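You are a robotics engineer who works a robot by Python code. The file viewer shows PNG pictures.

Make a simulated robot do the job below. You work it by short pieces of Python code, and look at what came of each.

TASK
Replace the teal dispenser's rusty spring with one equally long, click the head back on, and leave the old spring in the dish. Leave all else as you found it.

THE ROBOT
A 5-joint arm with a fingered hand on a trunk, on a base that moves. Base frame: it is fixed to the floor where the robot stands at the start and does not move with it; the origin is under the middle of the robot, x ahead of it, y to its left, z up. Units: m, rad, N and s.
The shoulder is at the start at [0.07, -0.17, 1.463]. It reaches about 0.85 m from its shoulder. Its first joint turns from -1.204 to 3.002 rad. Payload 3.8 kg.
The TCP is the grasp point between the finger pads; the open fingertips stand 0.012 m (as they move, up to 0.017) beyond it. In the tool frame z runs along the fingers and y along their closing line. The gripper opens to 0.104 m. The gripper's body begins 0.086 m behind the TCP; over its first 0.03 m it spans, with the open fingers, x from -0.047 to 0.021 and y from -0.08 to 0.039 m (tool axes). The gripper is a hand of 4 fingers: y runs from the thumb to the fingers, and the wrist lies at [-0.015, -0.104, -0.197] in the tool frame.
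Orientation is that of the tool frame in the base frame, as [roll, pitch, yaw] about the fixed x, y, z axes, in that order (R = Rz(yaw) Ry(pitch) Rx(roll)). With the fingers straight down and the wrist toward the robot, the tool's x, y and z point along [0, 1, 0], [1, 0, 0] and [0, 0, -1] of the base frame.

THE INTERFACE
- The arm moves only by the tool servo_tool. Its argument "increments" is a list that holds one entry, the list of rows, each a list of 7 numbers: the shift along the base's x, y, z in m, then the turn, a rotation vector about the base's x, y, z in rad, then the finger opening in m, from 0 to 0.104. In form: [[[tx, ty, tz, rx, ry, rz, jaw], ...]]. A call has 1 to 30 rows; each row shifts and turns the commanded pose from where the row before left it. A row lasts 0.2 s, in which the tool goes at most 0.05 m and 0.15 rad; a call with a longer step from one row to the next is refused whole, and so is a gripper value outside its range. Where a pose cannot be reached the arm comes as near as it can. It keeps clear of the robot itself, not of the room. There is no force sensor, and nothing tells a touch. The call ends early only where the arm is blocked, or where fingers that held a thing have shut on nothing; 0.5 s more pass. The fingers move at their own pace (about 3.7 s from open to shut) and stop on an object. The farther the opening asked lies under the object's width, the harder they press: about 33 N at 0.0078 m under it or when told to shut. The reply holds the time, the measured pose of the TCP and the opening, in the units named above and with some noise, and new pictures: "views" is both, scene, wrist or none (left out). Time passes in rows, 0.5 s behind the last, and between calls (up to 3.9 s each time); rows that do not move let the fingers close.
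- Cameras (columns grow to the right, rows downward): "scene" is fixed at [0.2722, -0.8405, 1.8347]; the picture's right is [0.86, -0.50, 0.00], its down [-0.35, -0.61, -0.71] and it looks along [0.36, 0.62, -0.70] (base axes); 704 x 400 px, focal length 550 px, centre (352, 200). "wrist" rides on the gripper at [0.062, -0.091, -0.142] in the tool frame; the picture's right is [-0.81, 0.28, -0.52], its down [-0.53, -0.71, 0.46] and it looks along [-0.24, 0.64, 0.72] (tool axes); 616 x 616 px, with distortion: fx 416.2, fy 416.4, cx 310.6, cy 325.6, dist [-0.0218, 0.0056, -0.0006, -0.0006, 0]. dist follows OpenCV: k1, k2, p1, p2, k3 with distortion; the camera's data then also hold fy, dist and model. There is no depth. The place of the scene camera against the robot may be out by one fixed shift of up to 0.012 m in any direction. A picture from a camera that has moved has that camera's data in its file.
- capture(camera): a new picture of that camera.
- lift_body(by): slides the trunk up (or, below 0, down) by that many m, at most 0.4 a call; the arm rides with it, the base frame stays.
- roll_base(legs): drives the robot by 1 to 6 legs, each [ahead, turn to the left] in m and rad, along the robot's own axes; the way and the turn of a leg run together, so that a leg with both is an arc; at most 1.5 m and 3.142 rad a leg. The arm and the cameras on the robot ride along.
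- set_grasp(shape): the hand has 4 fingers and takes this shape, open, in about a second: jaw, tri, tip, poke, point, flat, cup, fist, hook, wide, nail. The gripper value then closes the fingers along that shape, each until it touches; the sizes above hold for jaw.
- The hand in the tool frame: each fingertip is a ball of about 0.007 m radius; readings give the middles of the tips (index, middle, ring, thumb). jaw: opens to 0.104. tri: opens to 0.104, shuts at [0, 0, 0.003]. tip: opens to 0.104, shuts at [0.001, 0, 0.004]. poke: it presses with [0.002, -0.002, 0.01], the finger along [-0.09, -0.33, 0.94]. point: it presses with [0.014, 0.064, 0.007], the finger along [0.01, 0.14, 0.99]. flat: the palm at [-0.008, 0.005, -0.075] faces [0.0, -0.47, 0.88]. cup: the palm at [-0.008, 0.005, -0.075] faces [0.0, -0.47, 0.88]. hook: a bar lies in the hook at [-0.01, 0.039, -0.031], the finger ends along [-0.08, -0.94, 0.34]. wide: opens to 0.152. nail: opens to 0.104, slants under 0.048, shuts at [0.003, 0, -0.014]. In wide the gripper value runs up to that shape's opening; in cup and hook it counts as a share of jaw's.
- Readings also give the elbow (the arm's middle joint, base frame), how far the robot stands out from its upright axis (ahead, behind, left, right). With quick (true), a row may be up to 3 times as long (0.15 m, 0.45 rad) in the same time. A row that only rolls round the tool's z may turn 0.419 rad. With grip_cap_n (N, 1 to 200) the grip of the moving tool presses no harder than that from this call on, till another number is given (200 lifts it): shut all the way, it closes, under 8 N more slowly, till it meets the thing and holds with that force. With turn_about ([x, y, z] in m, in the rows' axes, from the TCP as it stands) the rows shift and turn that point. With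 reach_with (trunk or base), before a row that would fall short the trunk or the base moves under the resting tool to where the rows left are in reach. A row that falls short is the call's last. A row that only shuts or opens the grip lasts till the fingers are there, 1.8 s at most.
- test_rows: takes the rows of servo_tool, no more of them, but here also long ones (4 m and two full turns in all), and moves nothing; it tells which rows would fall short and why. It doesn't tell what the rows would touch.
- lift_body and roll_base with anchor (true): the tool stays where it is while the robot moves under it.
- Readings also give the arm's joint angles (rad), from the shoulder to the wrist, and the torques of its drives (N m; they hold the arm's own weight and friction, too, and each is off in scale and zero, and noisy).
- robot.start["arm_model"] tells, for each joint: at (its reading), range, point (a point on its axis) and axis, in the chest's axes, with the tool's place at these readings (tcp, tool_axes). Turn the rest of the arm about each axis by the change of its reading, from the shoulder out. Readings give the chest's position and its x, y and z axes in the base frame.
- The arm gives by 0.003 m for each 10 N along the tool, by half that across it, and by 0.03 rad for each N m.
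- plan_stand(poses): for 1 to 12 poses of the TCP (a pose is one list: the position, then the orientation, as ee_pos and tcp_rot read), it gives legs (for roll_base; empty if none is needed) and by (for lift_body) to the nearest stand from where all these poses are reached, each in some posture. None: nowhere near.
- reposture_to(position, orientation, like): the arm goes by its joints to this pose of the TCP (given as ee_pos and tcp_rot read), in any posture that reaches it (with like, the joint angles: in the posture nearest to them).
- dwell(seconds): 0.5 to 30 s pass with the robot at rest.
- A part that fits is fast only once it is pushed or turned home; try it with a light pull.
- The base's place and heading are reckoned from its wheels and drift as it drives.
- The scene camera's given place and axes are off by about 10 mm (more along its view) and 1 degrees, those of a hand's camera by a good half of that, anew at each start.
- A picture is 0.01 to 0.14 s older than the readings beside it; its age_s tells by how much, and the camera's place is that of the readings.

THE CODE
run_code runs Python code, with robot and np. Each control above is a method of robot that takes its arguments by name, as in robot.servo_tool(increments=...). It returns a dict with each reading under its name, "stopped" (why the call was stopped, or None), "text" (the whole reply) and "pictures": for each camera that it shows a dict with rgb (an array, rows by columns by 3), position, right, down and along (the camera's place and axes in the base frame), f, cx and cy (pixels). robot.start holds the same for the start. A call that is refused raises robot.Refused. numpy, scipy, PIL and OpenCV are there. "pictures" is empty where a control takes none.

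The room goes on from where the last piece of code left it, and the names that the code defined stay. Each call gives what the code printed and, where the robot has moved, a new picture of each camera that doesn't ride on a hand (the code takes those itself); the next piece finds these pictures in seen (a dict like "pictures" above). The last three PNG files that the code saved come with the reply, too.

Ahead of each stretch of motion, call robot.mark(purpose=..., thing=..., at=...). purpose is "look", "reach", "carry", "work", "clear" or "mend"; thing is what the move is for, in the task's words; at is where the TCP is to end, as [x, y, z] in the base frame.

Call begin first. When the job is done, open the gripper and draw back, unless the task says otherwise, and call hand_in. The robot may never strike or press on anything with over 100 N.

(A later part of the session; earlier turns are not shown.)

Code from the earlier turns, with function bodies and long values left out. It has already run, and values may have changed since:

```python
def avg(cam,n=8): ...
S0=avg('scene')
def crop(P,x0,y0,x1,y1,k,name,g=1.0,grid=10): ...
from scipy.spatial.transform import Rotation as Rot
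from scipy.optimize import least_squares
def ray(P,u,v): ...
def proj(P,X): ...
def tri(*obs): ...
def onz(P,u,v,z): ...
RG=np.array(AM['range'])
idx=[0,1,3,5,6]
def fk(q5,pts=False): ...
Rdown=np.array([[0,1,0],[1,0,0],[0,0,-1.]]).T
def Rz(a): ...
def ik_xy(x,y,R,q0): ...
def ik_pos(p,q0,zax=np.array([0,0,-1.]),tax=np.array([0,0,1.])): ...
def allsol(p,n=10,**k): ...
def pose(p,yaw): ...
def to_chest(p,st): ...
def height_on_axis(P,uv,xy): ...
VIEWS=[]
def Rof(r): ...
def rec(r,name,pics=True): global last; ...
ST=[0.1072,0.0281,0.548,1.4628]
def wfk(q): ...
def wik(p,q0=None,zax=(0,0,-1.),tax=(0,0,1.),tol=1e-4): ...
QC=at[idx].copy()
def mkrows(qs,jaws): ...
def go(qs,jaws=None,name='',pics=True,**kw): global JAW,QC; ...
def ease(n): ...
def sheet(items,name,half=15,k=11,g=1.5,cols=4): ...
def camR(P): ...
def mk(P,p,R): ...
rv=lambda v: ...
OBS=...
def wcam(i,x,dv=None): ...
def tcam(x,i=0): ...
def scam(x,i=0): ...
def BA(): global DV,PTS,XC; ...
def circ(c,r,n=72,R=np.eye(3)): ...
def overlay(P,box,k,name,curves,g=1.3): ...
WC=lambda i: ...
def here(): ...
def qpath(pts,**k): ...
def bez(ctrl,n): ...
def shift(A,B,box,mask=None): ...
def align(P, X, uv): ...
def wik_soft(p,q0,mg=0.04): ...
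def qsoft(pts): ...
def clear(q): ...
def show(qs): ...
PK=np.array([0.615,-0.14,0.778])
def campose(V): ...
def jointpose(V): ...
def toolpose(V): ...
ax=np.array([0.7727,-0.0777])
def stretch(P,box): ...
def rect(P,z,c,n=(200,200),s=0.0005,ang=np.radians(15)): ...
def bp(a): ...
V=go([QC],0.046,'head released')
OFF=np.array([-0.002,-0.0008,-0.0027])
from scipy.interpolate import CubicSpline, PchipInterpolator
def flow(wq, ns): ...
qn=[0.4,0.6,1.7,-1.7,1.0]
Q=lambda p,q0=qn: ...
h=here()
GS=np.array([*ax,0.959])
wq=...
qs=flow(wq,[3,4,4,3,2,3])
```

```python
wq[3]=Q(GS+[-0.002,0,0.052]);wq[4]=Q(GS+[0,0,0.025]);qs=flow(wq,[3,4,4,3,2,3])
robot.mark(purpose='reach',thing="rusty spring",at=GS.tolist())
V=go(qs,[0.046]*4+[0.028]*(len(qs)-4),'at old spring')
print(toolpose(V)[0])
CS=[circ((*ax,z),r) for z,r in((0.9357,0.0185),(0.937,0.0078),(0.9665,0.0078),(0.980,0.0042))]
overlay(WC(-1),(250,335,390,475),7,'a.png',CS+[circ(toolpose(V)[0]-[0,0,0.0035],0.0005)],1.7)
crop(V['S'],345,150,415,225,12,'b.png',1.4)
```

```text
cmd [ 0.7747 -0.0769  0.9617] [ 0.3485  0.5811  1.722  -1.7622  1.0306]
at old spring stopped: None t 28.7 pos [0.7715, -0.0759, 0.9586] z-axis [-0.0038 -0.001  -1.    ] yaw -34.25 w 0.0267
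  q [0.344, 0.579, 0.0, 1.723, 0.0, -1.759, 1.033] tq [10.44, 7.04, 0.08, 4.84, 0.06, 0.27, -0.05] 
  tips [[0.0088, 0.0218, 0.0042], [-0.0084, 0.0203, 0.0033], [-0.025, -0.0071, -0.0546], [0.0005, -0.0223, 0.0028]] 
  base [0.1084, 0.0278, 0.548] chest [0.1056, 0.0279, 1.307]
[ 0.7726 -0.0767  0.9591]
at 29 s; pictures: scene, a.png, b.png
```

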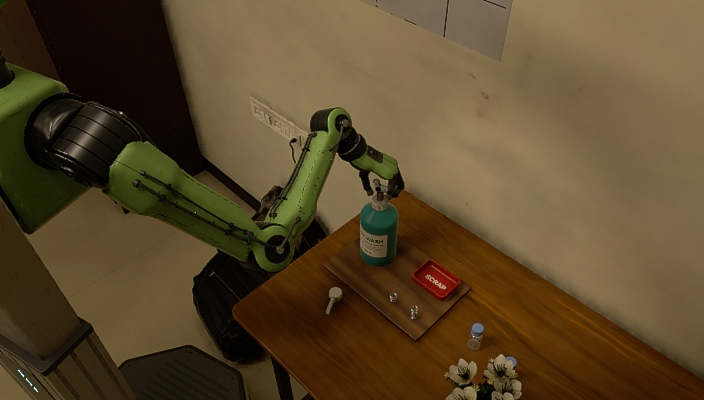

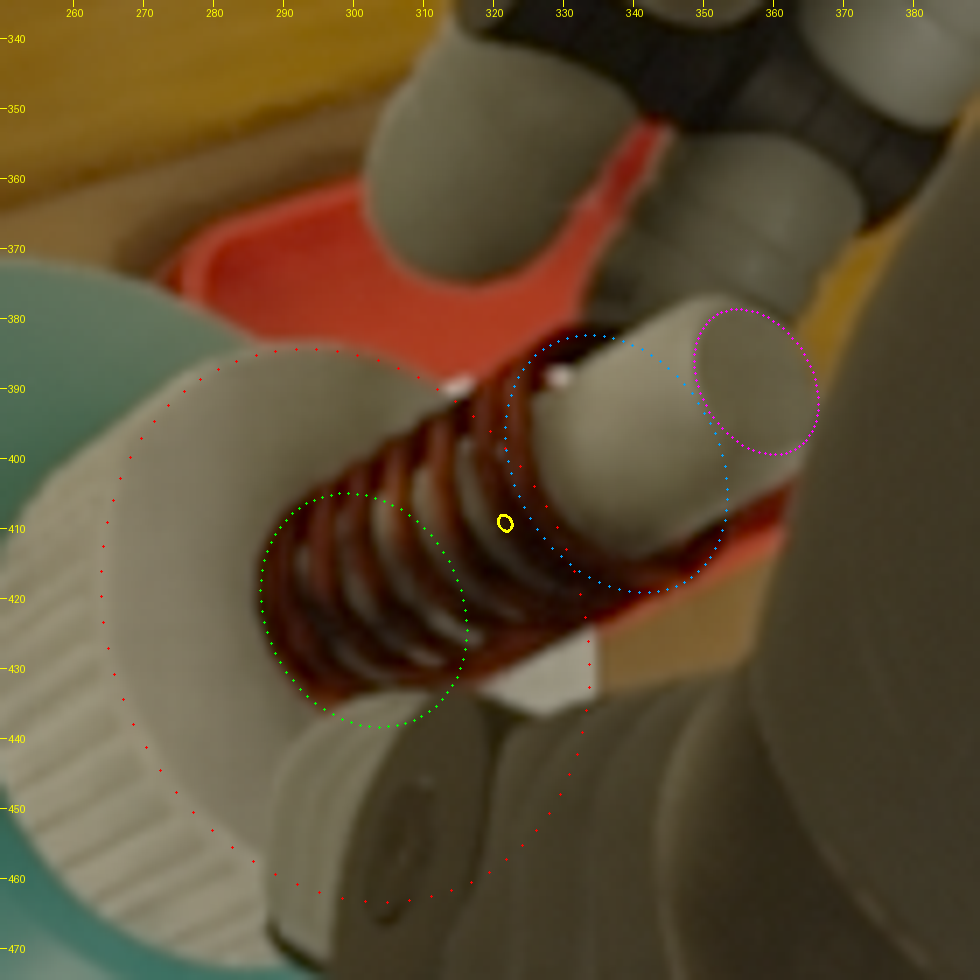

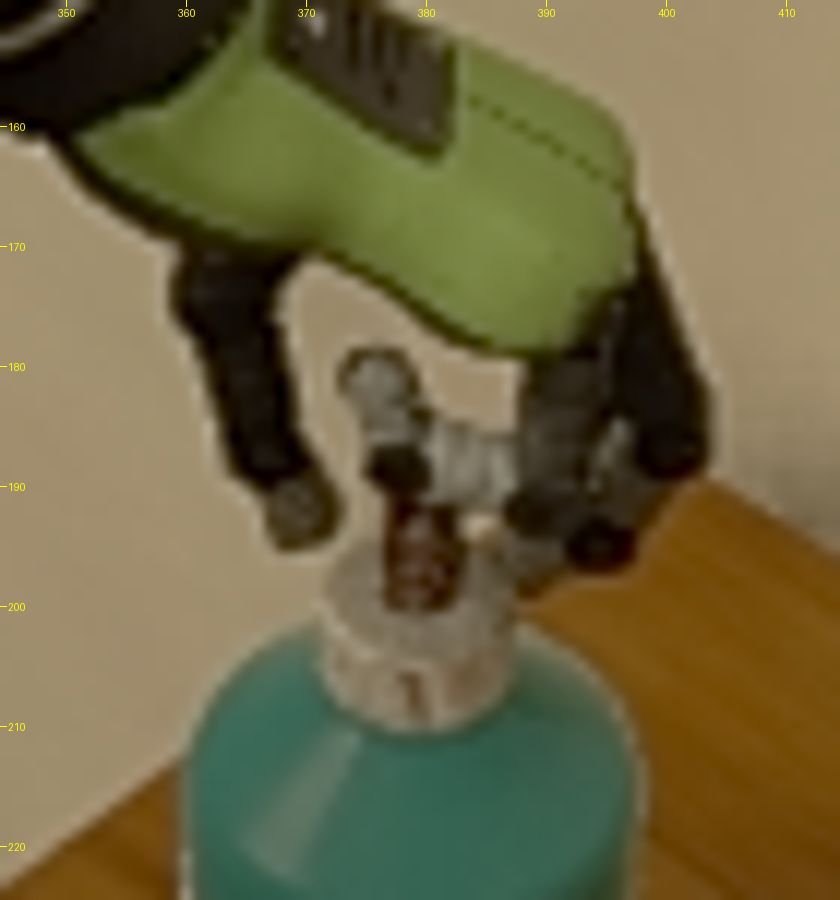

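```python
QS=QC.copy();iS=len(VIEWS)-1
V=go([QC]*2,0.0,'old gripped',grip_cap_n=6)
print(toolpose(V)[0],shift(VIEWS[-2]['W'],V['W'],(235,380,285,470)))
overlay(WC(-1),(250,335,390,475),7,'a.png',CS[3:],1.7)
crop(V['S'],345,150,415,225,12,'b.png',1.4)
```

```text
cmd [ 0.7747 -0.0769  0.9617] [ 0.3485  0.5811  1.722  -1.7622  1.0306]
old gripped stopped: None t 30.4 pos [0.771, -0.0757, 0.9588] z-axis [-0.0038 -0.001  -1.    ] yaw -34.25 w 0.0088
  q [0.342, 0.579, 0.0, 1.724, 0.0, -1.759, 1.033] tq [10.08, 6.09, 0.06, 4.42, 0.04, 0.38, -0.06] 
  tips [[0.0092, 0.0097, 0.0037], [-0.0088, 0.0125, 0.0041], [-0.0251, -0.0072, -0.0621], [0.0, -0.013, 0.0036]] 
  base [0.1084, 0.0278, 0.548] chest [0.1055, 0.0278, 1.307]
[ 0.7715 -0.0767  0.9585] (array([-0.1465, -0.8153]), 0.989)
at 30 s; pictures: scene, a.png, b.png
```

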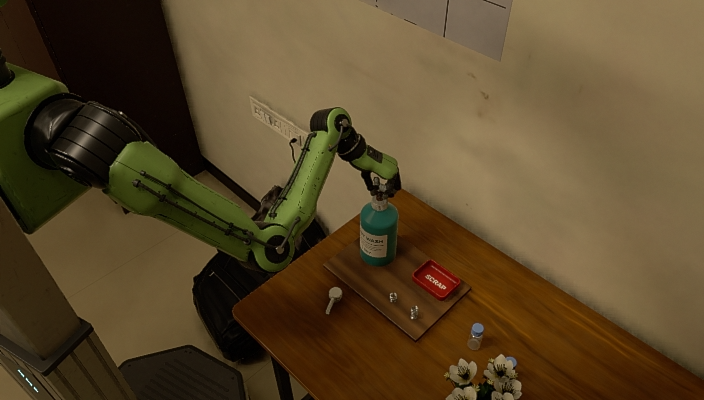

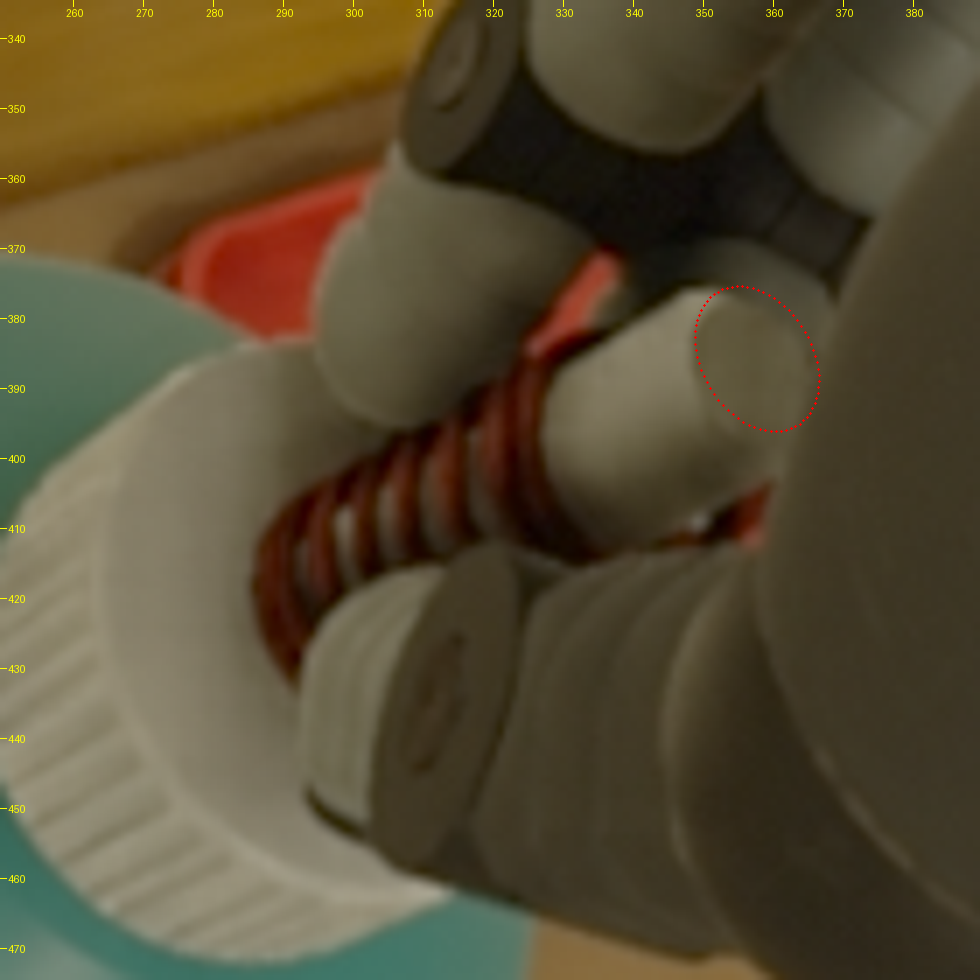

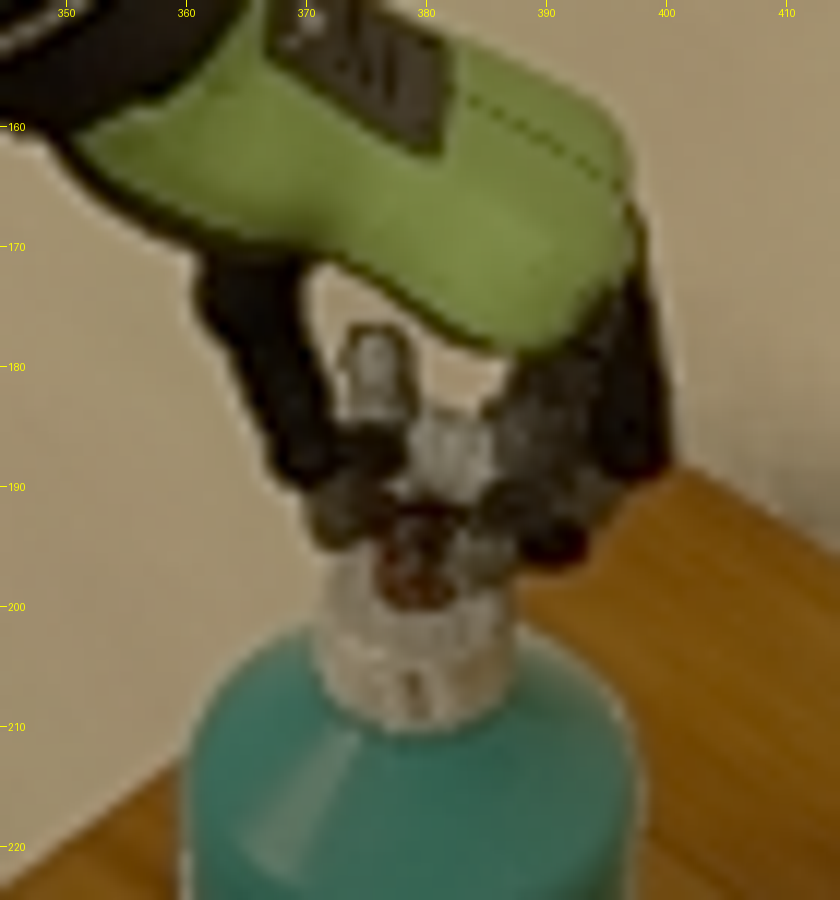

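```python
robot.mark(purpose='carry',thing="rusty spring",at=[0.848,-0.24,0.77])
V=go(qpath([GS+[0,0,0.053*s] for s in ease(9)]),0.0,'old lifted');iOL=len(VIEWS)-1
print(toolpose(V)[0],'bottle',shift(S0,V['S'],(354,212,402,270)))
overlay(WC(-1),(230,345,370,485),7,'a.png',CS[3:],1.7)
crop(V['S'],345,150,415,225,12,'b.png',1.4)
Pd=WC(2)
for uv in ((194,437),(247,412),(269,453),(216,483)): print(onz(Pd,*uv,0.76))
print(tri((WC(2),194,437),(WC(8),354,160)),tri((WC(2),194,437),(WC(8),367,140)))
```

```text
cmd [ 0.7747 -0.0769  1.0147] [ 0.4465  0.6025  1.7752 -1.9232  1.0152]
old lifted stopped: None t 32.6 pos [0.7727, -0.076, 1.013] z-axis [ 0.0012  0.0041 -1.    ] yaw -37.29 w 0.0099
  q [0.44, 0.6, 0.0, 1.78, 0.0, -1.923, 1.021] tq [10.82, 6.6, -0.01, 4.22, 0.06, 0.41, -0.05] 
  tips [[0.0086, 0.0103, 0.0035], [-0.0088, 0.0125, 0.0041], [-0.0246, -0.0042, -0.0656], [0.0, -0.013, 0.0036]] 
  base [0.1084, 0.0278, 0.548] chest [0.1055, 0.0279, 1.307]
[ 0.7726 -0.076   1.0125] bottle (array([-0.0668,  0.129 ]), 0.968)
[ 0.8674 -0.1767  0.76  ]
[ 0.8906 -0.2643  0.76  ]
[ 0.824  -0.2839  0.76  ]
[ 0.8009 -0.1947  0.76  ]
(array([ 0.8721, -0.1842,  0.7373]), [0.0006, 0.0006]) (array([ 0.867 , -0.1781,  0.7607]), [0.0016, 0.0016])
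at 33 s; pictures: scene, a.png, b.png
```

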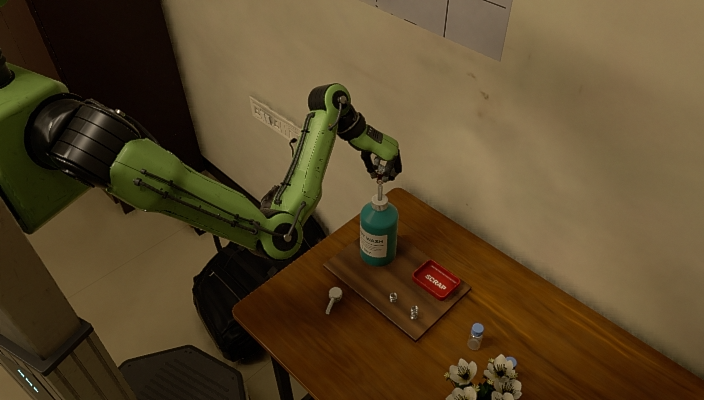

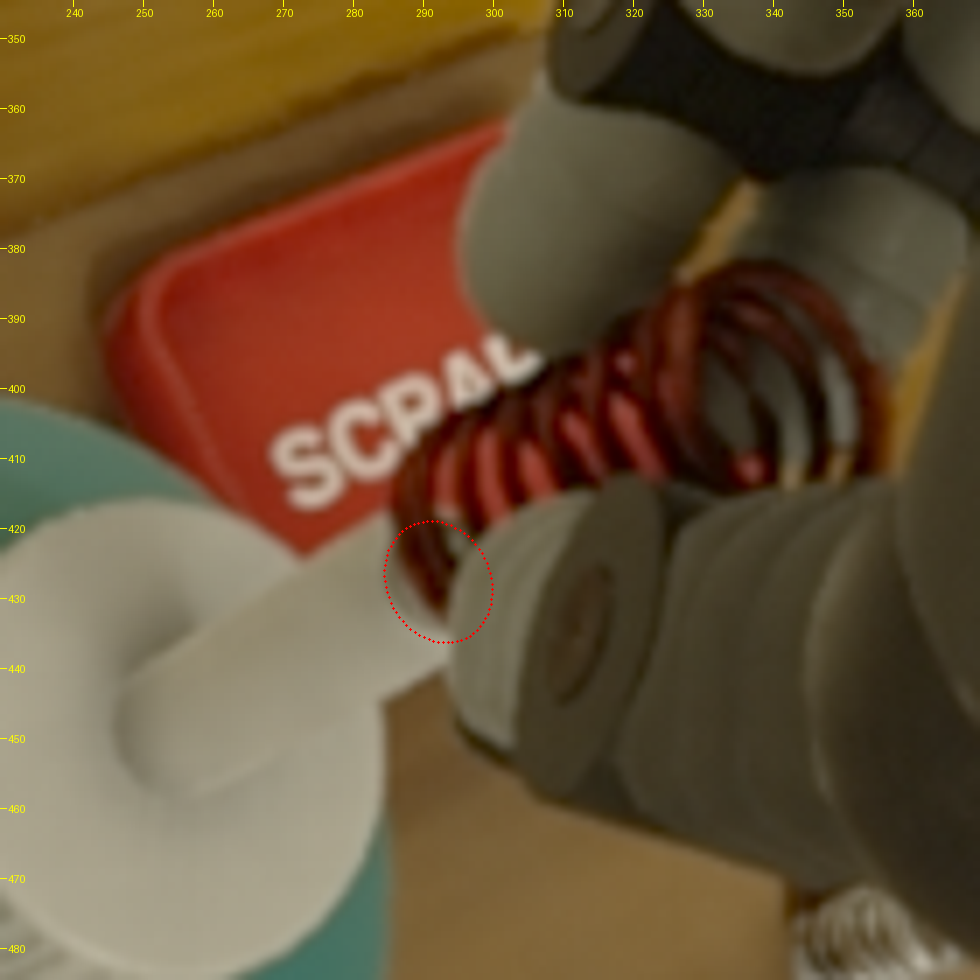

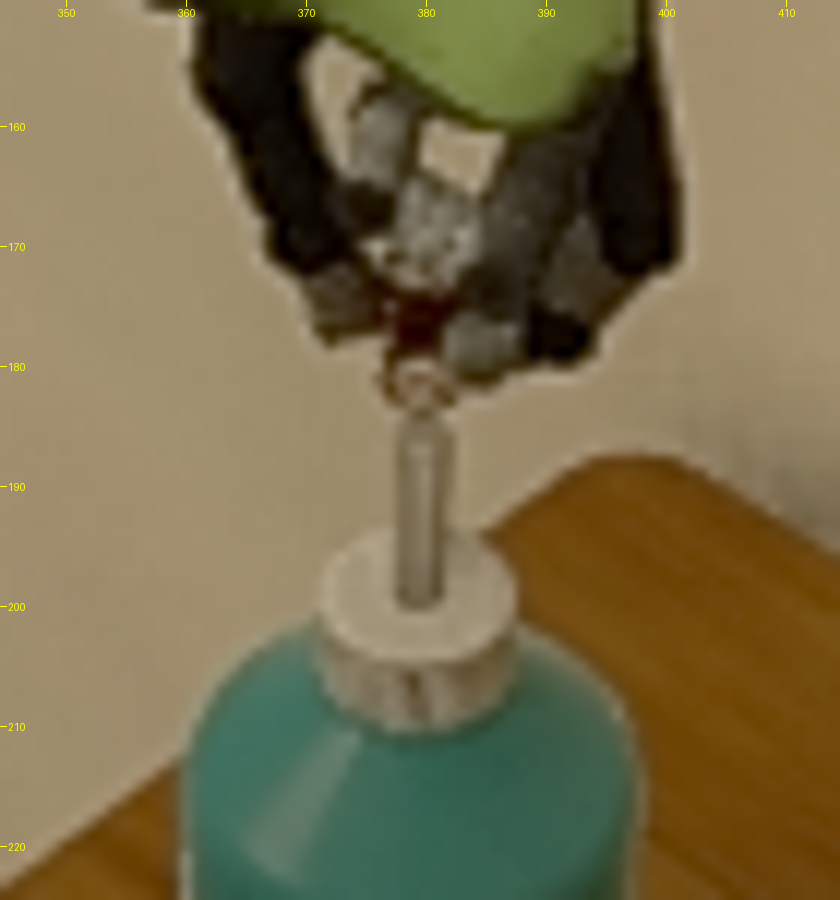

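```python
D=np.array([0.845,-0.242,0.769])
qd=Q(D,[0.6,0.64,0.5,-0.8,1.0])
wq=[Q((0.795,-0.125,1.012)),Q((0.84,-0.22,0.90),[0.55,0.68,1.0,-1.5,1.2]),Q(D+[0,0,0.03],qd),qd]
qs=flow(wq,[3,4,5,4]);show(qs)
print()
LS=np.array([*PTS['long_top'][:2],0.7635])
for dz in (0,0.02,0.04,0.06):
    q=wik_soft(LS+[0,0,dz],[0.3,0.68,0.88,-1.3,1.7]);show([q])
```

```text
[ 0.7784 -0.0857  1.015 ] tilt 0.4 yaw -39 [ 0.46  0.62  1.75 -1.92  1.04] (0.012, 0) step 0.010 0.039
[ 0.789  -0.1045  1.0181] tilt 0.9 yaw -44 [ 0.48  0.65  1.7  -1.92  1.09] (0.023, 0) step 0.022 0.085
[ 0.795 -0.125  1.012] tilt 0.0 yaw -49 [ 0.49  0.67  1.63 -1.92  1.14] (0.029, 2) step 0.022 0.089
[ 0.8032 -0.1462  0.9912] tilt 1.2 yaw -53 [ 0.49  0.68  1.52 -1.87  1.18] (0.032, 2) step 0.031 0.070
[ 0.8186 -0.1724  0.9608] tilt 1.2 yaw -56 [ 0.49  0.69  1.38 -1.75  1.22] (0.049, 4) step 0.043 0.052
[ 0.8322 -0.1993  0.9277] tilt 0.6 yaw -58 [ 0.49  0.7   1.22 -1.61  1.25] (0.062, 2) step 0.045 0.034
[ 0.84 -0.22  0.9 ] tilt 0.0 yaw -59 [ 0.48  0.7   1.1  -1.48  1.26] (0.073, 8) step 0.035 0.013
[ 0.8443 -0.2314  0.8777] tilt 0.3 yaw -57 [ 0.48  0.7   1.01 -1.37  1.25] (0.067, 9) step 0.025 0.021
[ 0.8472 -0.2371  0.8556] tilt 0.5 yaw -55 [ 0.48  0.69  0.93 -1.27  1.22] (0.056, 9) step 0.023 0.043
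[ 0.8485 -0.2392  0.8345] tilt 0.5 yaw -52 [ 0.48  0.68  0.86 -1.16  1.18] (0.047, 9) step 0.021 0.054
[ 0.8478 -0.24    0.8154] tilt 0.3 yaw -49 [ 0.48  0.66  0.79 -1.07  1.14] (0.043, 9) step 0.019 0.053
[ 0.845 -0.242  0.799] tilt 0.0 yaw -46 [ 0.48  0.65  0.73 -0.99  1.11] (0.036, 10) step 0.017 0.041
[ 0.8429 -0.2441  0.7859] tilt 0.3 yaw -45 [ 0.49  0.65  0.68 -0.93  1.08] (0.028, 10) step 0.013 0.033
[ 0.8431 -0.2439  0.7765] tilt 0.2 yaw -43 [ 0.5   0.64  0.62 -0.87  1.05] (0.02, 10) step 0.009 0.033
[ 0.8443 -0.2427  0.7709] tilt 0.1 yaw -41 [ 0.52  0.63  0.58 -0.82  1.02] (0.015, 10) step 0.006 0.025
[ 0.845 -0.242  0.769] tilt 0.0 yaw -41 [ 0.52  0.63  0.56 -0.8   1.01] (0.014, 10) step 0.002 0.010

[ 0.7454 -0.2817  0.7635] tilt 0.0 yaw -79 [ 0.25  0.66  0.95 -1.36  1.7 ] (0.04, 10) step 0.323 0.725
[ 0.7454 -0.2817  0.7835] tilt 0.0 yaw -92 [ 0.34  0.66  0.9  -1.51  1.83] (0.047, 9) step 0.308 0.950
[ 0.7454 -0.2817  0.8035] tilt 0.0 yaw -106 [ 0.46  0.66  0.78 -1.63  1.98] (0.045, 9) step 0.293 1.202
[ 0.7454 -0.2817  0.8235] tilt 0.0 yaw -120 [ 0.59  0.67  0.63 -1.71  2.12] (0.057, 9) step 0.279 1.438
at 33 s; pictures: none, as the robot has not moved
```

```python
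D=np.array([0.846,-0.245,0.7695])
for a in range(0,360,45):
    z=np.array([np.sin(0.087)*np.cos(np.radians(a)),np.sin(0.087)*np.sin(np.radians(a)),-1])
    try:
        q=wik(D-OFF,qd,zax=z);print(a,end=' ');show([q])
    except AssertionError: print(a,'no')
```

```text
0 [ 0.846  -0.245   0.7695] tilt 5.0 yaw -39 [ 0.41  0.65  0.69 -0.75  1.08] (0.008, 10) step 0.304 0.090
45 [ 0.846  -0.245   0.7695] tilt 5.0 yaw -49 [ 0.51  0.64  0.57 -0.81  1.18] (0.027, 10) step 0.304 0.217
90 [ 0.846  -0.245   0.7695] tilt 5.0 yaw -51 [ 0.65  0.63  0.36 -0.79  1.12] (0.038, 10) step 0.304 0.256
135 no
180 [ 0.846  -0.245   0.7695] tilt 5.0 yaw -38 [ 0.73  0.63  0.24 -0.7   0.83] (0.023, 10) step 0.304 0.088
225 [ 0.846  -0.245   0.7695] tilt 5.0 yaw -34 [ 0.59  0.63  0.47 -0.76  0.83] (0.009, 10) step 0.304 0.106
270 [ 0.846  -0.245   0.7695] tilt 5.0 yaw -31 [ 0.48  0.64  0.62 -0.75  0.86] (-0.0, 10) step 0.304 0.145
315 [ 0.846  -0.245   0.7695] tilt 5.0 yaw -32 [ 0.41  0.65  0.69 -0.72  0.94] (-0.001, 10) step 0.304 0.132
at 33 s; pictures: none, as the robot has not moved
```

```python
a=np.radians(75);zd=np.array([0.087*np.cos(a),0.087*np.sin(a),-1])
D=np.array([0.845,-0.243,0.7705])
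qd=wik(D-OFF,qd,zax=zd)
wq=[Q((0.795,-0.125,1.012)),wik(np.array((0.84,-0.22,0.90))-OFF,[0.55,0.68,1.0,-1.5,1.2]),wik(D+[0,0,0.03]-OFF,qd,zax=zd*[0.75,0.75,1]),qd]
qs=flow(wq,[3,4,4,4]);show(qs)
assert min(clear(q)[0] for q in qs[3:])>0.025
V=go(qs,0.0,'in dish')
print(toolpose(V)[0],'bottle',shift(S0,V['S'],(354,212,402,240)))
crop(V['W'],0,0,616,616,1.6,'a.png',1.5,50)
crop(V['W'],250,335,390,475,7,'b.png',1.7)
```

```text
[ 0.7784 -0.0857  1.015 ] tilt 0.4 yaw -39 [ 0.46  0.62  1.75 -1.92  1.04] (0.012, 0) step 0.010 0.039
[ 0.789  -0.1045  1.0181] tilt 0.9 yaw -44 [ 0.48  0.65  1.7  -1.92  1.09] (0.023, 0) step 0.022 0.085
[ 0.795 -0.125  1.012] tilt 0.0 yaw -49 [ 0.49  0.67  1.63 -1.92  1.14] (0.029, 2) step 0.022 0.089
[ 0.8032 -0.1455  0.9923] tilt 1.1 yaw -53 [ 0.49  0.68  1.53 -1.87  1.18] (0.032, 2) step 0.030 0.068
[ 0.819  -0.1703  0.9637] tilt 0.8 yaw -56 [ 0.49  0.69  1.39 -1.76  1.22] (0.048, 4) step 0.041 0.049
[ 0.8331 -0.1968  0.931 ] tilt 0.2 yaw -58 [ 0.49  0.7   1.24 -1.61  1.25] (0.062, 2) step 0.044 0.034
[ 0.84 -0.22  0.9 ] tilt 0.0 yaw -59 [ 0.48  0.7   1.1  -1.48  1.26] (0.073, 8) step 0.039 0.014
[ 0.8427 -0.2347  0.8711] tilt 0.4 yaw -58 [ 0.49  0.7   0.98 -1.36  1.26] (0.065, 9) step 0.033 0.008
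[ 0.8446 -0.2412  0.8426] tilt 1.5 yaw -58 [ 0.5   0.68  0.86 -1.24  1.26] (0.052, 9) step 0.029 0.022
[ 0.8453 -0.2425  0.8179] tilt 2.7 yaw -57 [ 0.52  0.66  0.75 -1.13  1.25] (0.045, 9) step 0.025 0.027
[ 0.845  -0.243   0.8005] tilt 3.7 yaw -56 [ 0.54  0.65  0.67 -1.04  1.25] (0.044, 9) step 0.017 0.022
[ 0.8448 -0.2441  0.7885] tilt 4.3 yaw -55 [ 0.55  0.64  0.6  -0.97  1.23] (0.046, 9) step 0.012 0.019
[ 0.8448 -0.244   0.779 ] tilt 4.7 yaw -54 [ 0.57  0.64  0.53 -0.91  1.21] (0.042, 10) step 0.010 0.025
[ 0.8449 -0.2434  0.7727] tilt 4.9 yaw -53 [ 0.58  0.63  0.49 -0.86  1.19] (0.037, 10) step 0.006 0.022
[ 0.845  -0.243   0.7705] tilt 5.0 yaw -52 [ 0.59  0.63  0.47 -0.84  1.18] (0.036, 10) step 0.002 0.009
cmd [ 0.847  -0.2422  0.7732] [ 0.5897  0.6296  0.4696 -0.8389  1.1806]
in dish stopped: None t 36.0 pos [0.8447, -0.2429, 0.7722] z-axis [ 0.0228  0.083  -0.9963] yaw -51.98 w 0.0079
  q [0.574, 0.628, 0.0, 0.492, 0.0, -0.848, 1.19] tq [10.74, 8.06, 0.17, 4.46, 0.08, 0.28, -0.02] 
  tips [[0.0092, 0.01, 0.005], [-0.0083, 0.0117, 0.0031], [-0.0246, -0.0042, -0.0656], [0.0011, -0.0129, 0.0038]] 
  base [0.1084, 0.0278, 0.548] chest [0.1056, 0.0278, 1.307]
[ 0.8447 -0.2423  0.7716] bottle (array([0.0296, 7.2787]), 0.653)
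at 36 s; pictures: scene, a.png, b.png
```

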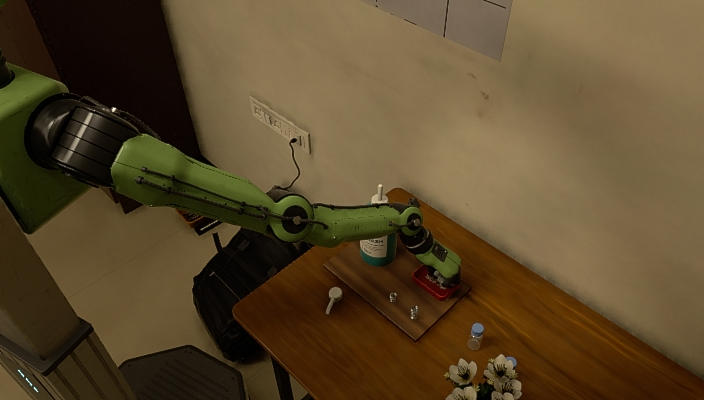

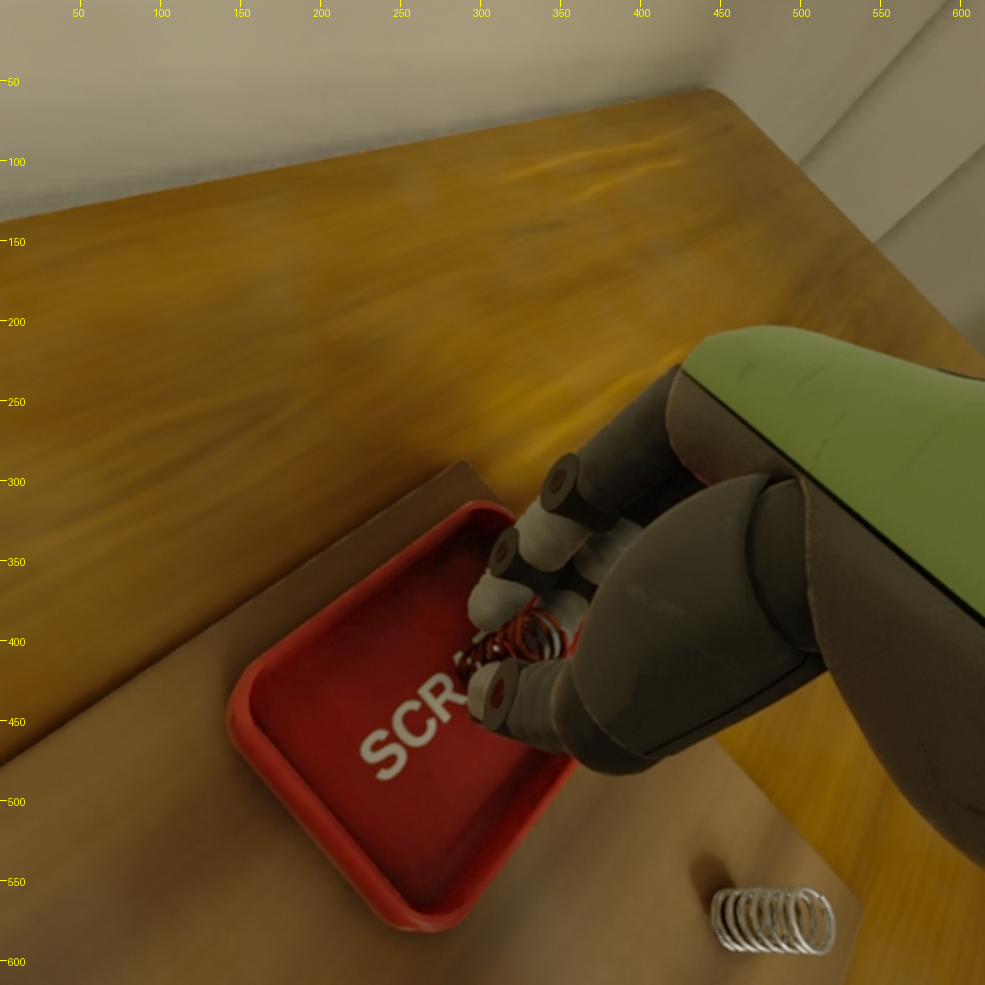

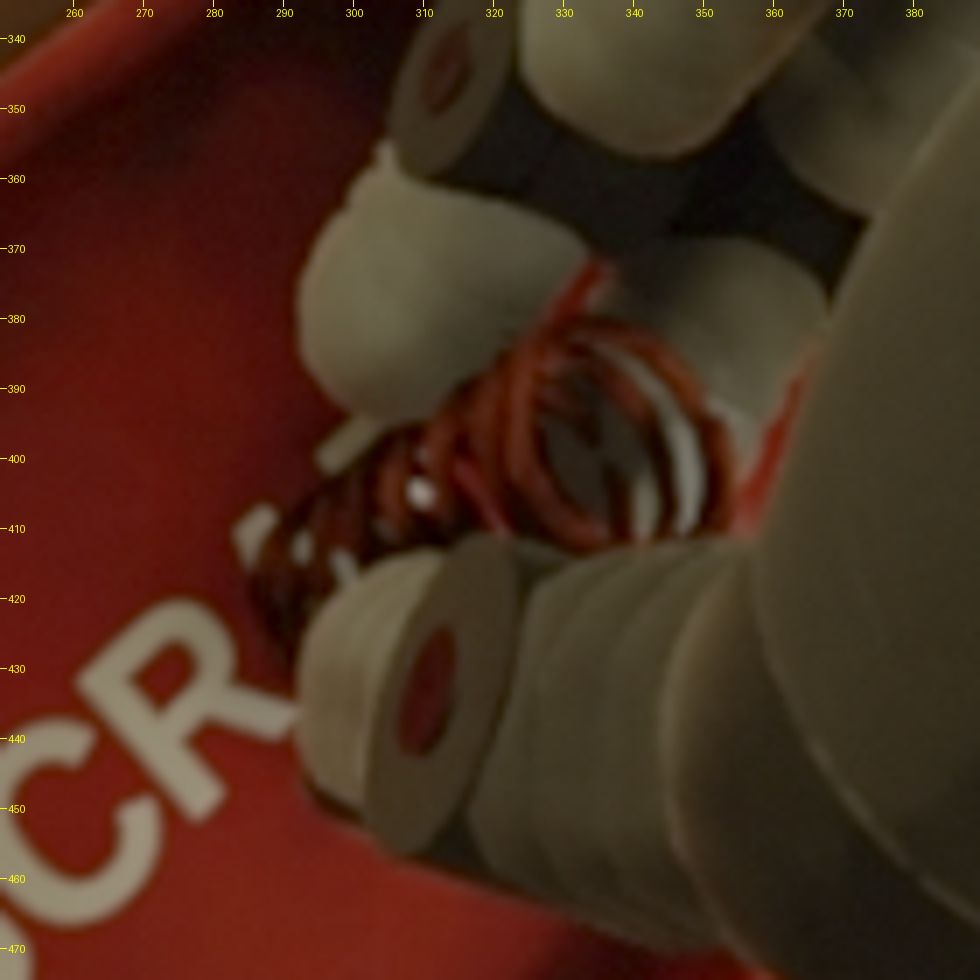

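```python
iD=len(VIEWS)-1
q1=wik(D-[0,0,0.0025]-OFF,QC,zax=zd)
V=go([q1,q1,q1],[0,0.026,0.026],'old released');iR=len(VIEWS)-1
print(toolpose(V)[0],'stem',shift(VIEWS[iOL]['S'],V['S'],(368,186,392,203)))
crop(V['W'],200,310,390,500,5,'a.png',1.7)
CL=[circ((*PTS['long_top'][:2],z),0.0078) for z in (0.741,0.7708)]
overlay(WC(-1),(430,540,550,612),9,'b.png',CL+[PTS['bNR'][None]],1.4)
sheet([(V['W'],*proj(WC(-1),PTS[n])[0]) for n in ('bFR','S','bNR')],'c.png',half=20,k=10,cols=3,g=1.8)
```

```text
cmd [ 0.847  -0.2422  0.7707] [ 0.5956  0.6279  0.4496 -0.8168  1.1683]
old released stopped: None t 37.7 pos [0.8454, -0.2428, 0.7693] z-axis [ 0.0227  0.0824 -0.9963] yaw -51.47 w 0.0264
  q [0.586, 0.628, 0.0, 0.461, 0.0, -0.822, 1.176] tq [11.09, 8.06, 0.12, 4.21, 0.07, 0.39, -0.03] 
  tips [[0.0082, 0.0199, 0.0048], [-0.008, 0.02, 0.0042], [-0.0255, -0.0072, -0.0551], [-0.0002, -0.0216, 0.0031]] 
  base [0.1084, 0.0278, 0.548] chest [0.1056, 0.0278, 1.307]
[ 0.8452 -0.243   0.7692] stem (array([ 0.5712, -0.0526]), 0.745)
at 38 s; pictures: scene, a.png, b.png, c.png
```

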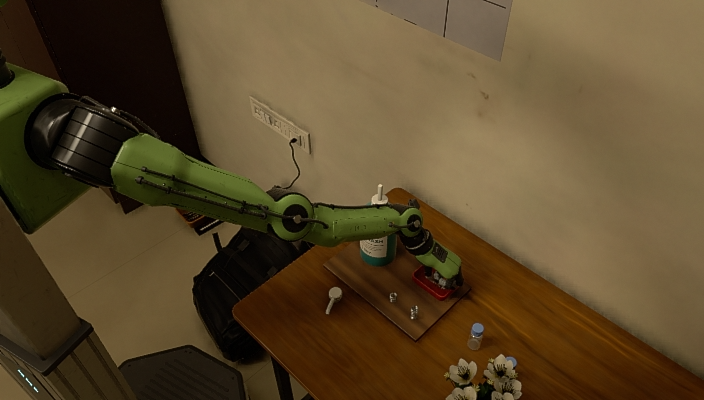

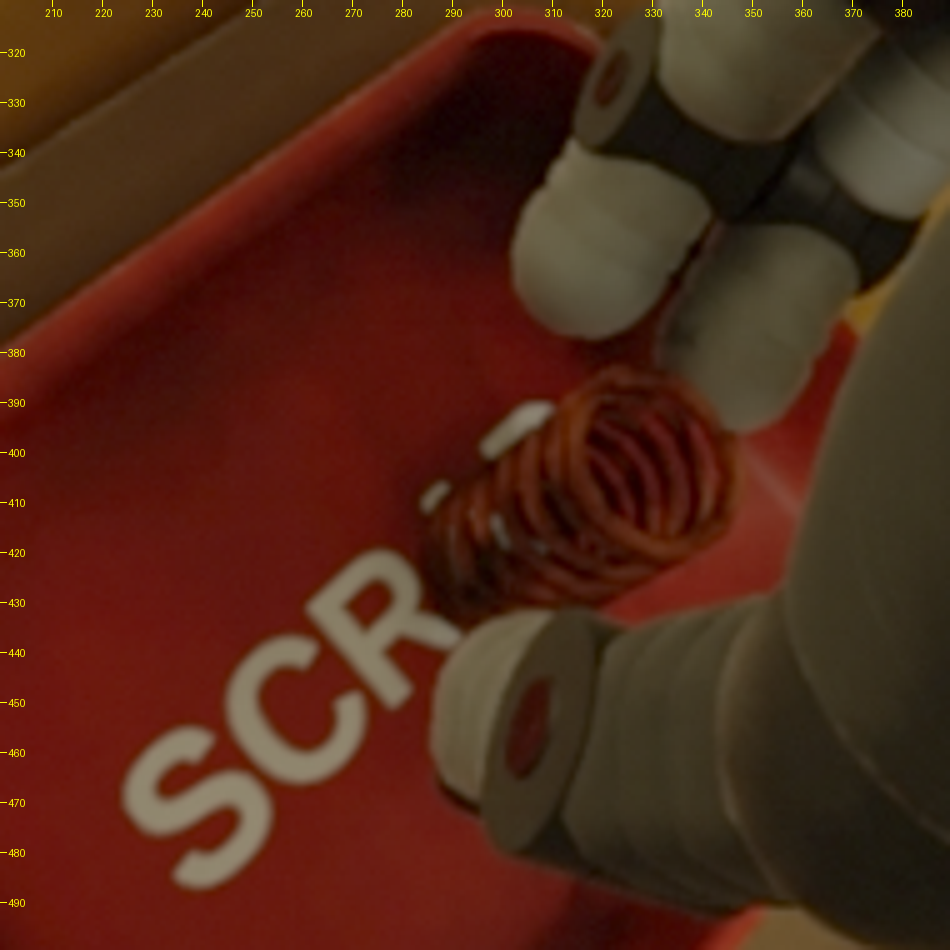

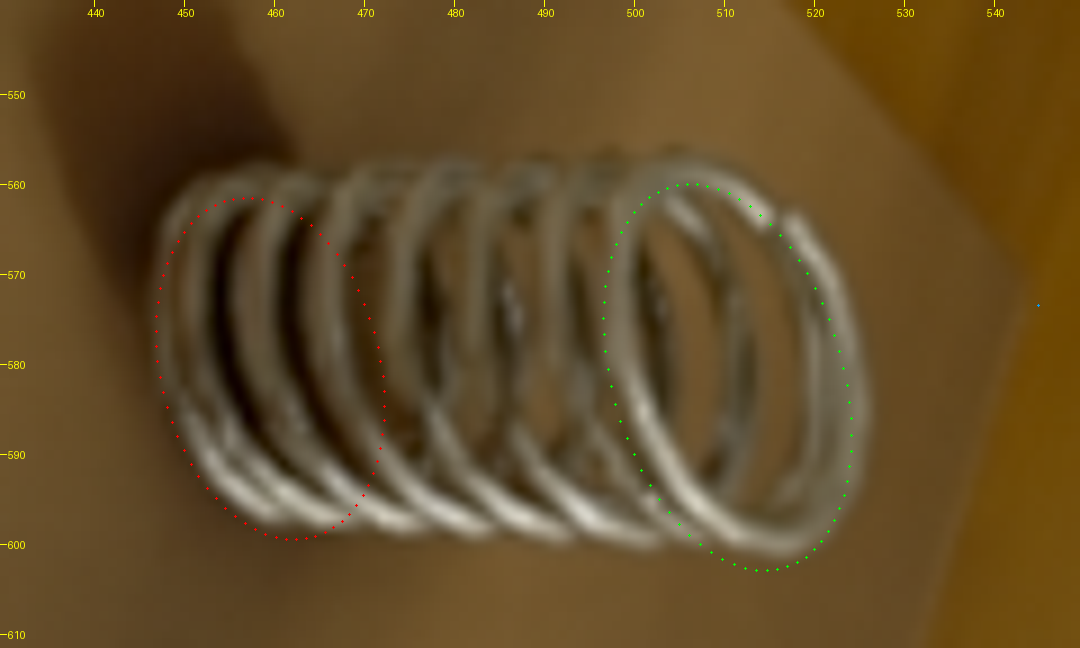

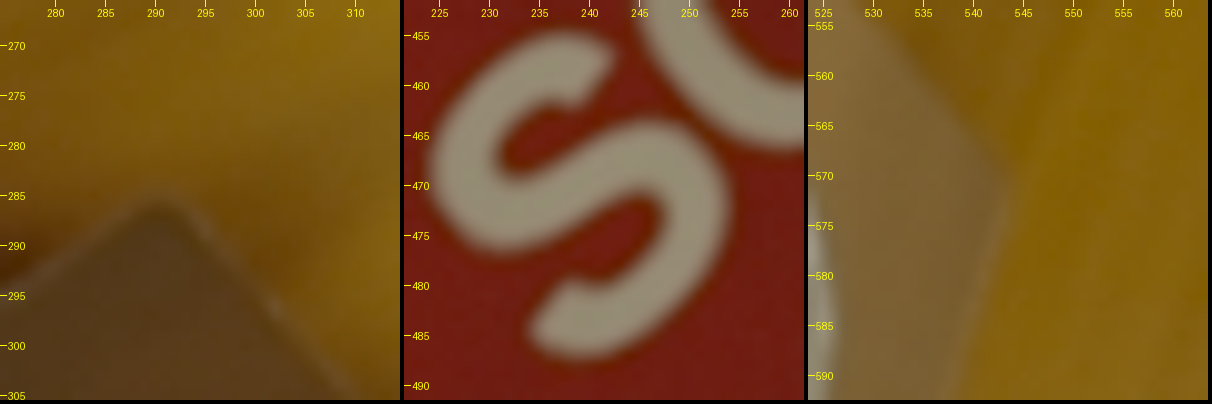

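```python
OBS['bFR'][iR]=(290.8,284);OBS['S'][iR]=(239,470.6);OBS['bNR'][iR]=(544,571);OBS['long_top'][iR]=(512.8,579.3)
OBS['collar'][iS]=(298.5,423.3)
BA()
def wik_R(p,yaw,q0,wy=0.5,mg=0.04):
    pc=to_chest(np.array(p)-OFF,ST);Rt=Rz(np.radians(yaw)-ST[2])@Rdown
    def f(q):
        pp,Rq=fk(q);return np.r_[pp-pc,0.003*Rot.from_matrix(Rq@Rt.T).as_rotvec()*[1,1,wy]]
    return least_squares(f,np.clip(q0,RG[idx,0]+mg+1e-3,RG[idx,1]-mg-1e-3),bounds=(RG[idx,0]+mg,RG[idx,1]-mg),xtol=1e-12,ftol=1e-12,gtol=1e-15).x
LS=np.array([*PTS['long_top'][:2],PTS['bNR'][2]+0.0225])
ql=Q(LS,[0.3,0.68,0.88,-1.3,1.7]);h=here()
wq=[wik(h+[0,0,0.036]-OFF,QC,zax=zd),wik_R((0.795,-0.265,0.82),-68,ql),wik_R(LS+[0,0,0.04],-77,ql),ql]
qs=flow(wq,[3,3,3,4]);show(qs)
```

```text
bFR 3 [-0.8233 -0.1098]
tipW 3 0 [-0.2742 -0.4976]
tipW 3 1 [-0.18   -0.1648]
tipW 1 0 [-0.0031 -0.4433]
tipW 1 1 [-0.2526  0.3109]
tipS 1 3 [-0.0112 -0.4336]
tipS 1 2 [0.0473 0.2304]
tipS 1 1 [0.0468 0.1314]
tipS 2 3 [ 0.4656 -0.0444]
tipS 2 1 [-0.2441 -0.169 ]
tipS 3 3 [0.0195 0.1604]
tipS 3 1 [-0.3066  0.3664]
cost 25.17875136797467 
x [ 0.0014  0.001   0.0029 -0.0011  0.0056 -0.0044  0.0049 -0.0068 -0.003
  0.0045  0.0094  0.0138  0.0001 -0.0008  0.0058] 
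sd [0.0005 0.0007 0.0006 0.0013 0.0011 0.0026 0.0047 0.0053 0.0029 0.004
 0.0026 0.004  0.0014 0.0021 0.0026]
bNL [ 0.6332 -0.0395  0.7399] [0.0007 0.0005 0.0008]
bFL [0.8341 0.0157 0.74  ] [0.0008 0.0007 0.0008]
bFR [ 0.916  -0.2819  0.7398] [0.0006 0.0008 0.0008]
bNR [ 0.7152 -0.3362  0.74  ] [0.0007 0.0007 0.0008]
short_top [ 0.7294 -0.2194  0.7583] [0.0005 0.0006 0.001 ]
P [ 0.8536 -0.2514  0.7454] [0.0006 0.0007 0.0009]
S [ 0.8389 -0.2065  0.7456] [0.0005 0.0006 0.0011]
headtop [ 0.7725 -0.0778  0.9951] [0.0004 0.0005 0.0006]
collar [ 0.7726 -0.0773  0.9358] [0.0004 0.0005 0.0007]
long_top [ 0.7459 -0.2818  0.7727] [0.0006 0.0007 0.0008]
spout [ 0.7213 -0.0916  0.9829] [0.0005 0.0005 0.0007]
[ 0.8454 -0.2431  0.7739] tilt 5.0 yaw -53 [ 0.59  0.63  0.48 -0.86  1.19] (0.039, 10) step 0.006 0.028
[ 0.8456 -0.2431  0.7879] tilt 5.0 yaw -56 [ 0.58  0.64  0.56 -0.97  1.24] (0.046, 9) step 0.014 0.062
[ 0.845 -0.243  0.804] tilt 5.0 yaw -60 [ 0.56  0.65  0.65 -1.07  1.3 ] (0.045, 9) step 0.016 0.063
[ 0.8365 -0.2484  0.8158] tilt 3.8 yaw -63 [ 0.51  0.67  0.76 -1.18  1.36] (0.046, 9) step 0.015 0.054
[ 0.8169 -0.2578  0.8215] tilt 1.4 yaw -66 [ 0.42  0.69  0.9  -1.29  1.42] (0.048, 9) step 0.023 0.061
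[ 0.795 -0.265  0.82 ] tilt 0.5 yaw -68 [ 0.34  0.7   1.   -1.38  1.49] (0.048, 9) step 0.023 0.059
[ 0.7737 -0.2715  0.8126] tilt 1.5 yaw -72 [ 0.28  0.7   1.06 -1.44  1.57] (0.049, 9) step 0.023 0.072
[ 0.7544 -0.2785  0.8055] tilt 2.4 yaw -77 [ 0.23  0.7   1.1  -1.49  1.66] (0.05, 10) step 0.022 0.074
[ 0.7459 -0.2818  0.8025] tilt 2.8 yaw -78 [ 0.21  0.7   1.12 -1.51  1.7 ] (0.05, 10) step 0.010 0.034
[ 0.7463 -0.282   0.7962] tilt 2.4 yaw -78 [ 0.21  0.7   1.09 -1.48  1.7 ] (0.047, 10) step 0.006 0.008
[ 0.7467 -0.2822  0.7825] tilt 1.4 yaw -78 [ 0.23  0.68  1.03 -1.43  1.7 ] (0.043, 10) step 0.014 0.017
[ 0.7463 -0.282   0.7687] tilt 0.4 yaw -78 [ 0.24  0.67  0.98 -1.37  1.69] (0.04, 10) step 0.014 0.017
[ 0.7459 -0.2818  0.7625] tilt 0.0 yaw -78 [ 0.24  0.66  0.95 -1.35  1.69] (0.039, 10) step 0.006 0.008
at 38 s; pictures: none, as the robot has not moved
```

```python
robot.mark(purpose='reach',thing="new spring, equally long",at=LS.tolist())
V=go(qs,[0.026]*2+[0.030]*(len(qs)-2),'at new spring')
p,R=toolpose(V);print(p,'spring in tool',R.T@(PTS['long_top']-p))
CL=[circ((*PTS['long_top'][:2],z),0.0078) for z in (0.741,0.7715)]
overlay(WC(-1),(250,335,390,475),7,'a.png',CL+[circ(p-[0,0,0.0035],0.0005)],1.7)
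crop(V['W'],0,0,616,616,1.6,'b.png',1.5,50)
```

```text
cmd [ 0.7479 -0.281   0.7652] [ 0.2429  0.6627  0.9527 -1.3483  1.6924]
at new spring stopped: None t 40.8 pos [0.7454, -0.2815, 0.764] z-axis [-0.0042  0.0007 -1.    ] yaw -77.85 w 0.0295
  q [0.239, 0.661, 0.0, 0.955, 0.0, -1.353, 1.691] tq [7.98, 8.92, 0.16, 3.64, 0.06, -0.04, -0.1] 
  tips [[0.0082, 0.0219, 0.0036], [-0.0086, 0.0214, 0.0041], [-0.0255, -0.0072, -0.0551], [-0.0002, -0.023, 0.003]] 
  base [0.1084, 0.0278, 0.548] chest [0.1056, 0.0277, 1.307]
[ 0.7451 -0.2816  0.7638] spring in tool [ 0.0007  0.0004 -0.0089]
at 41 s; pictures: scene, a.png, b.png
```

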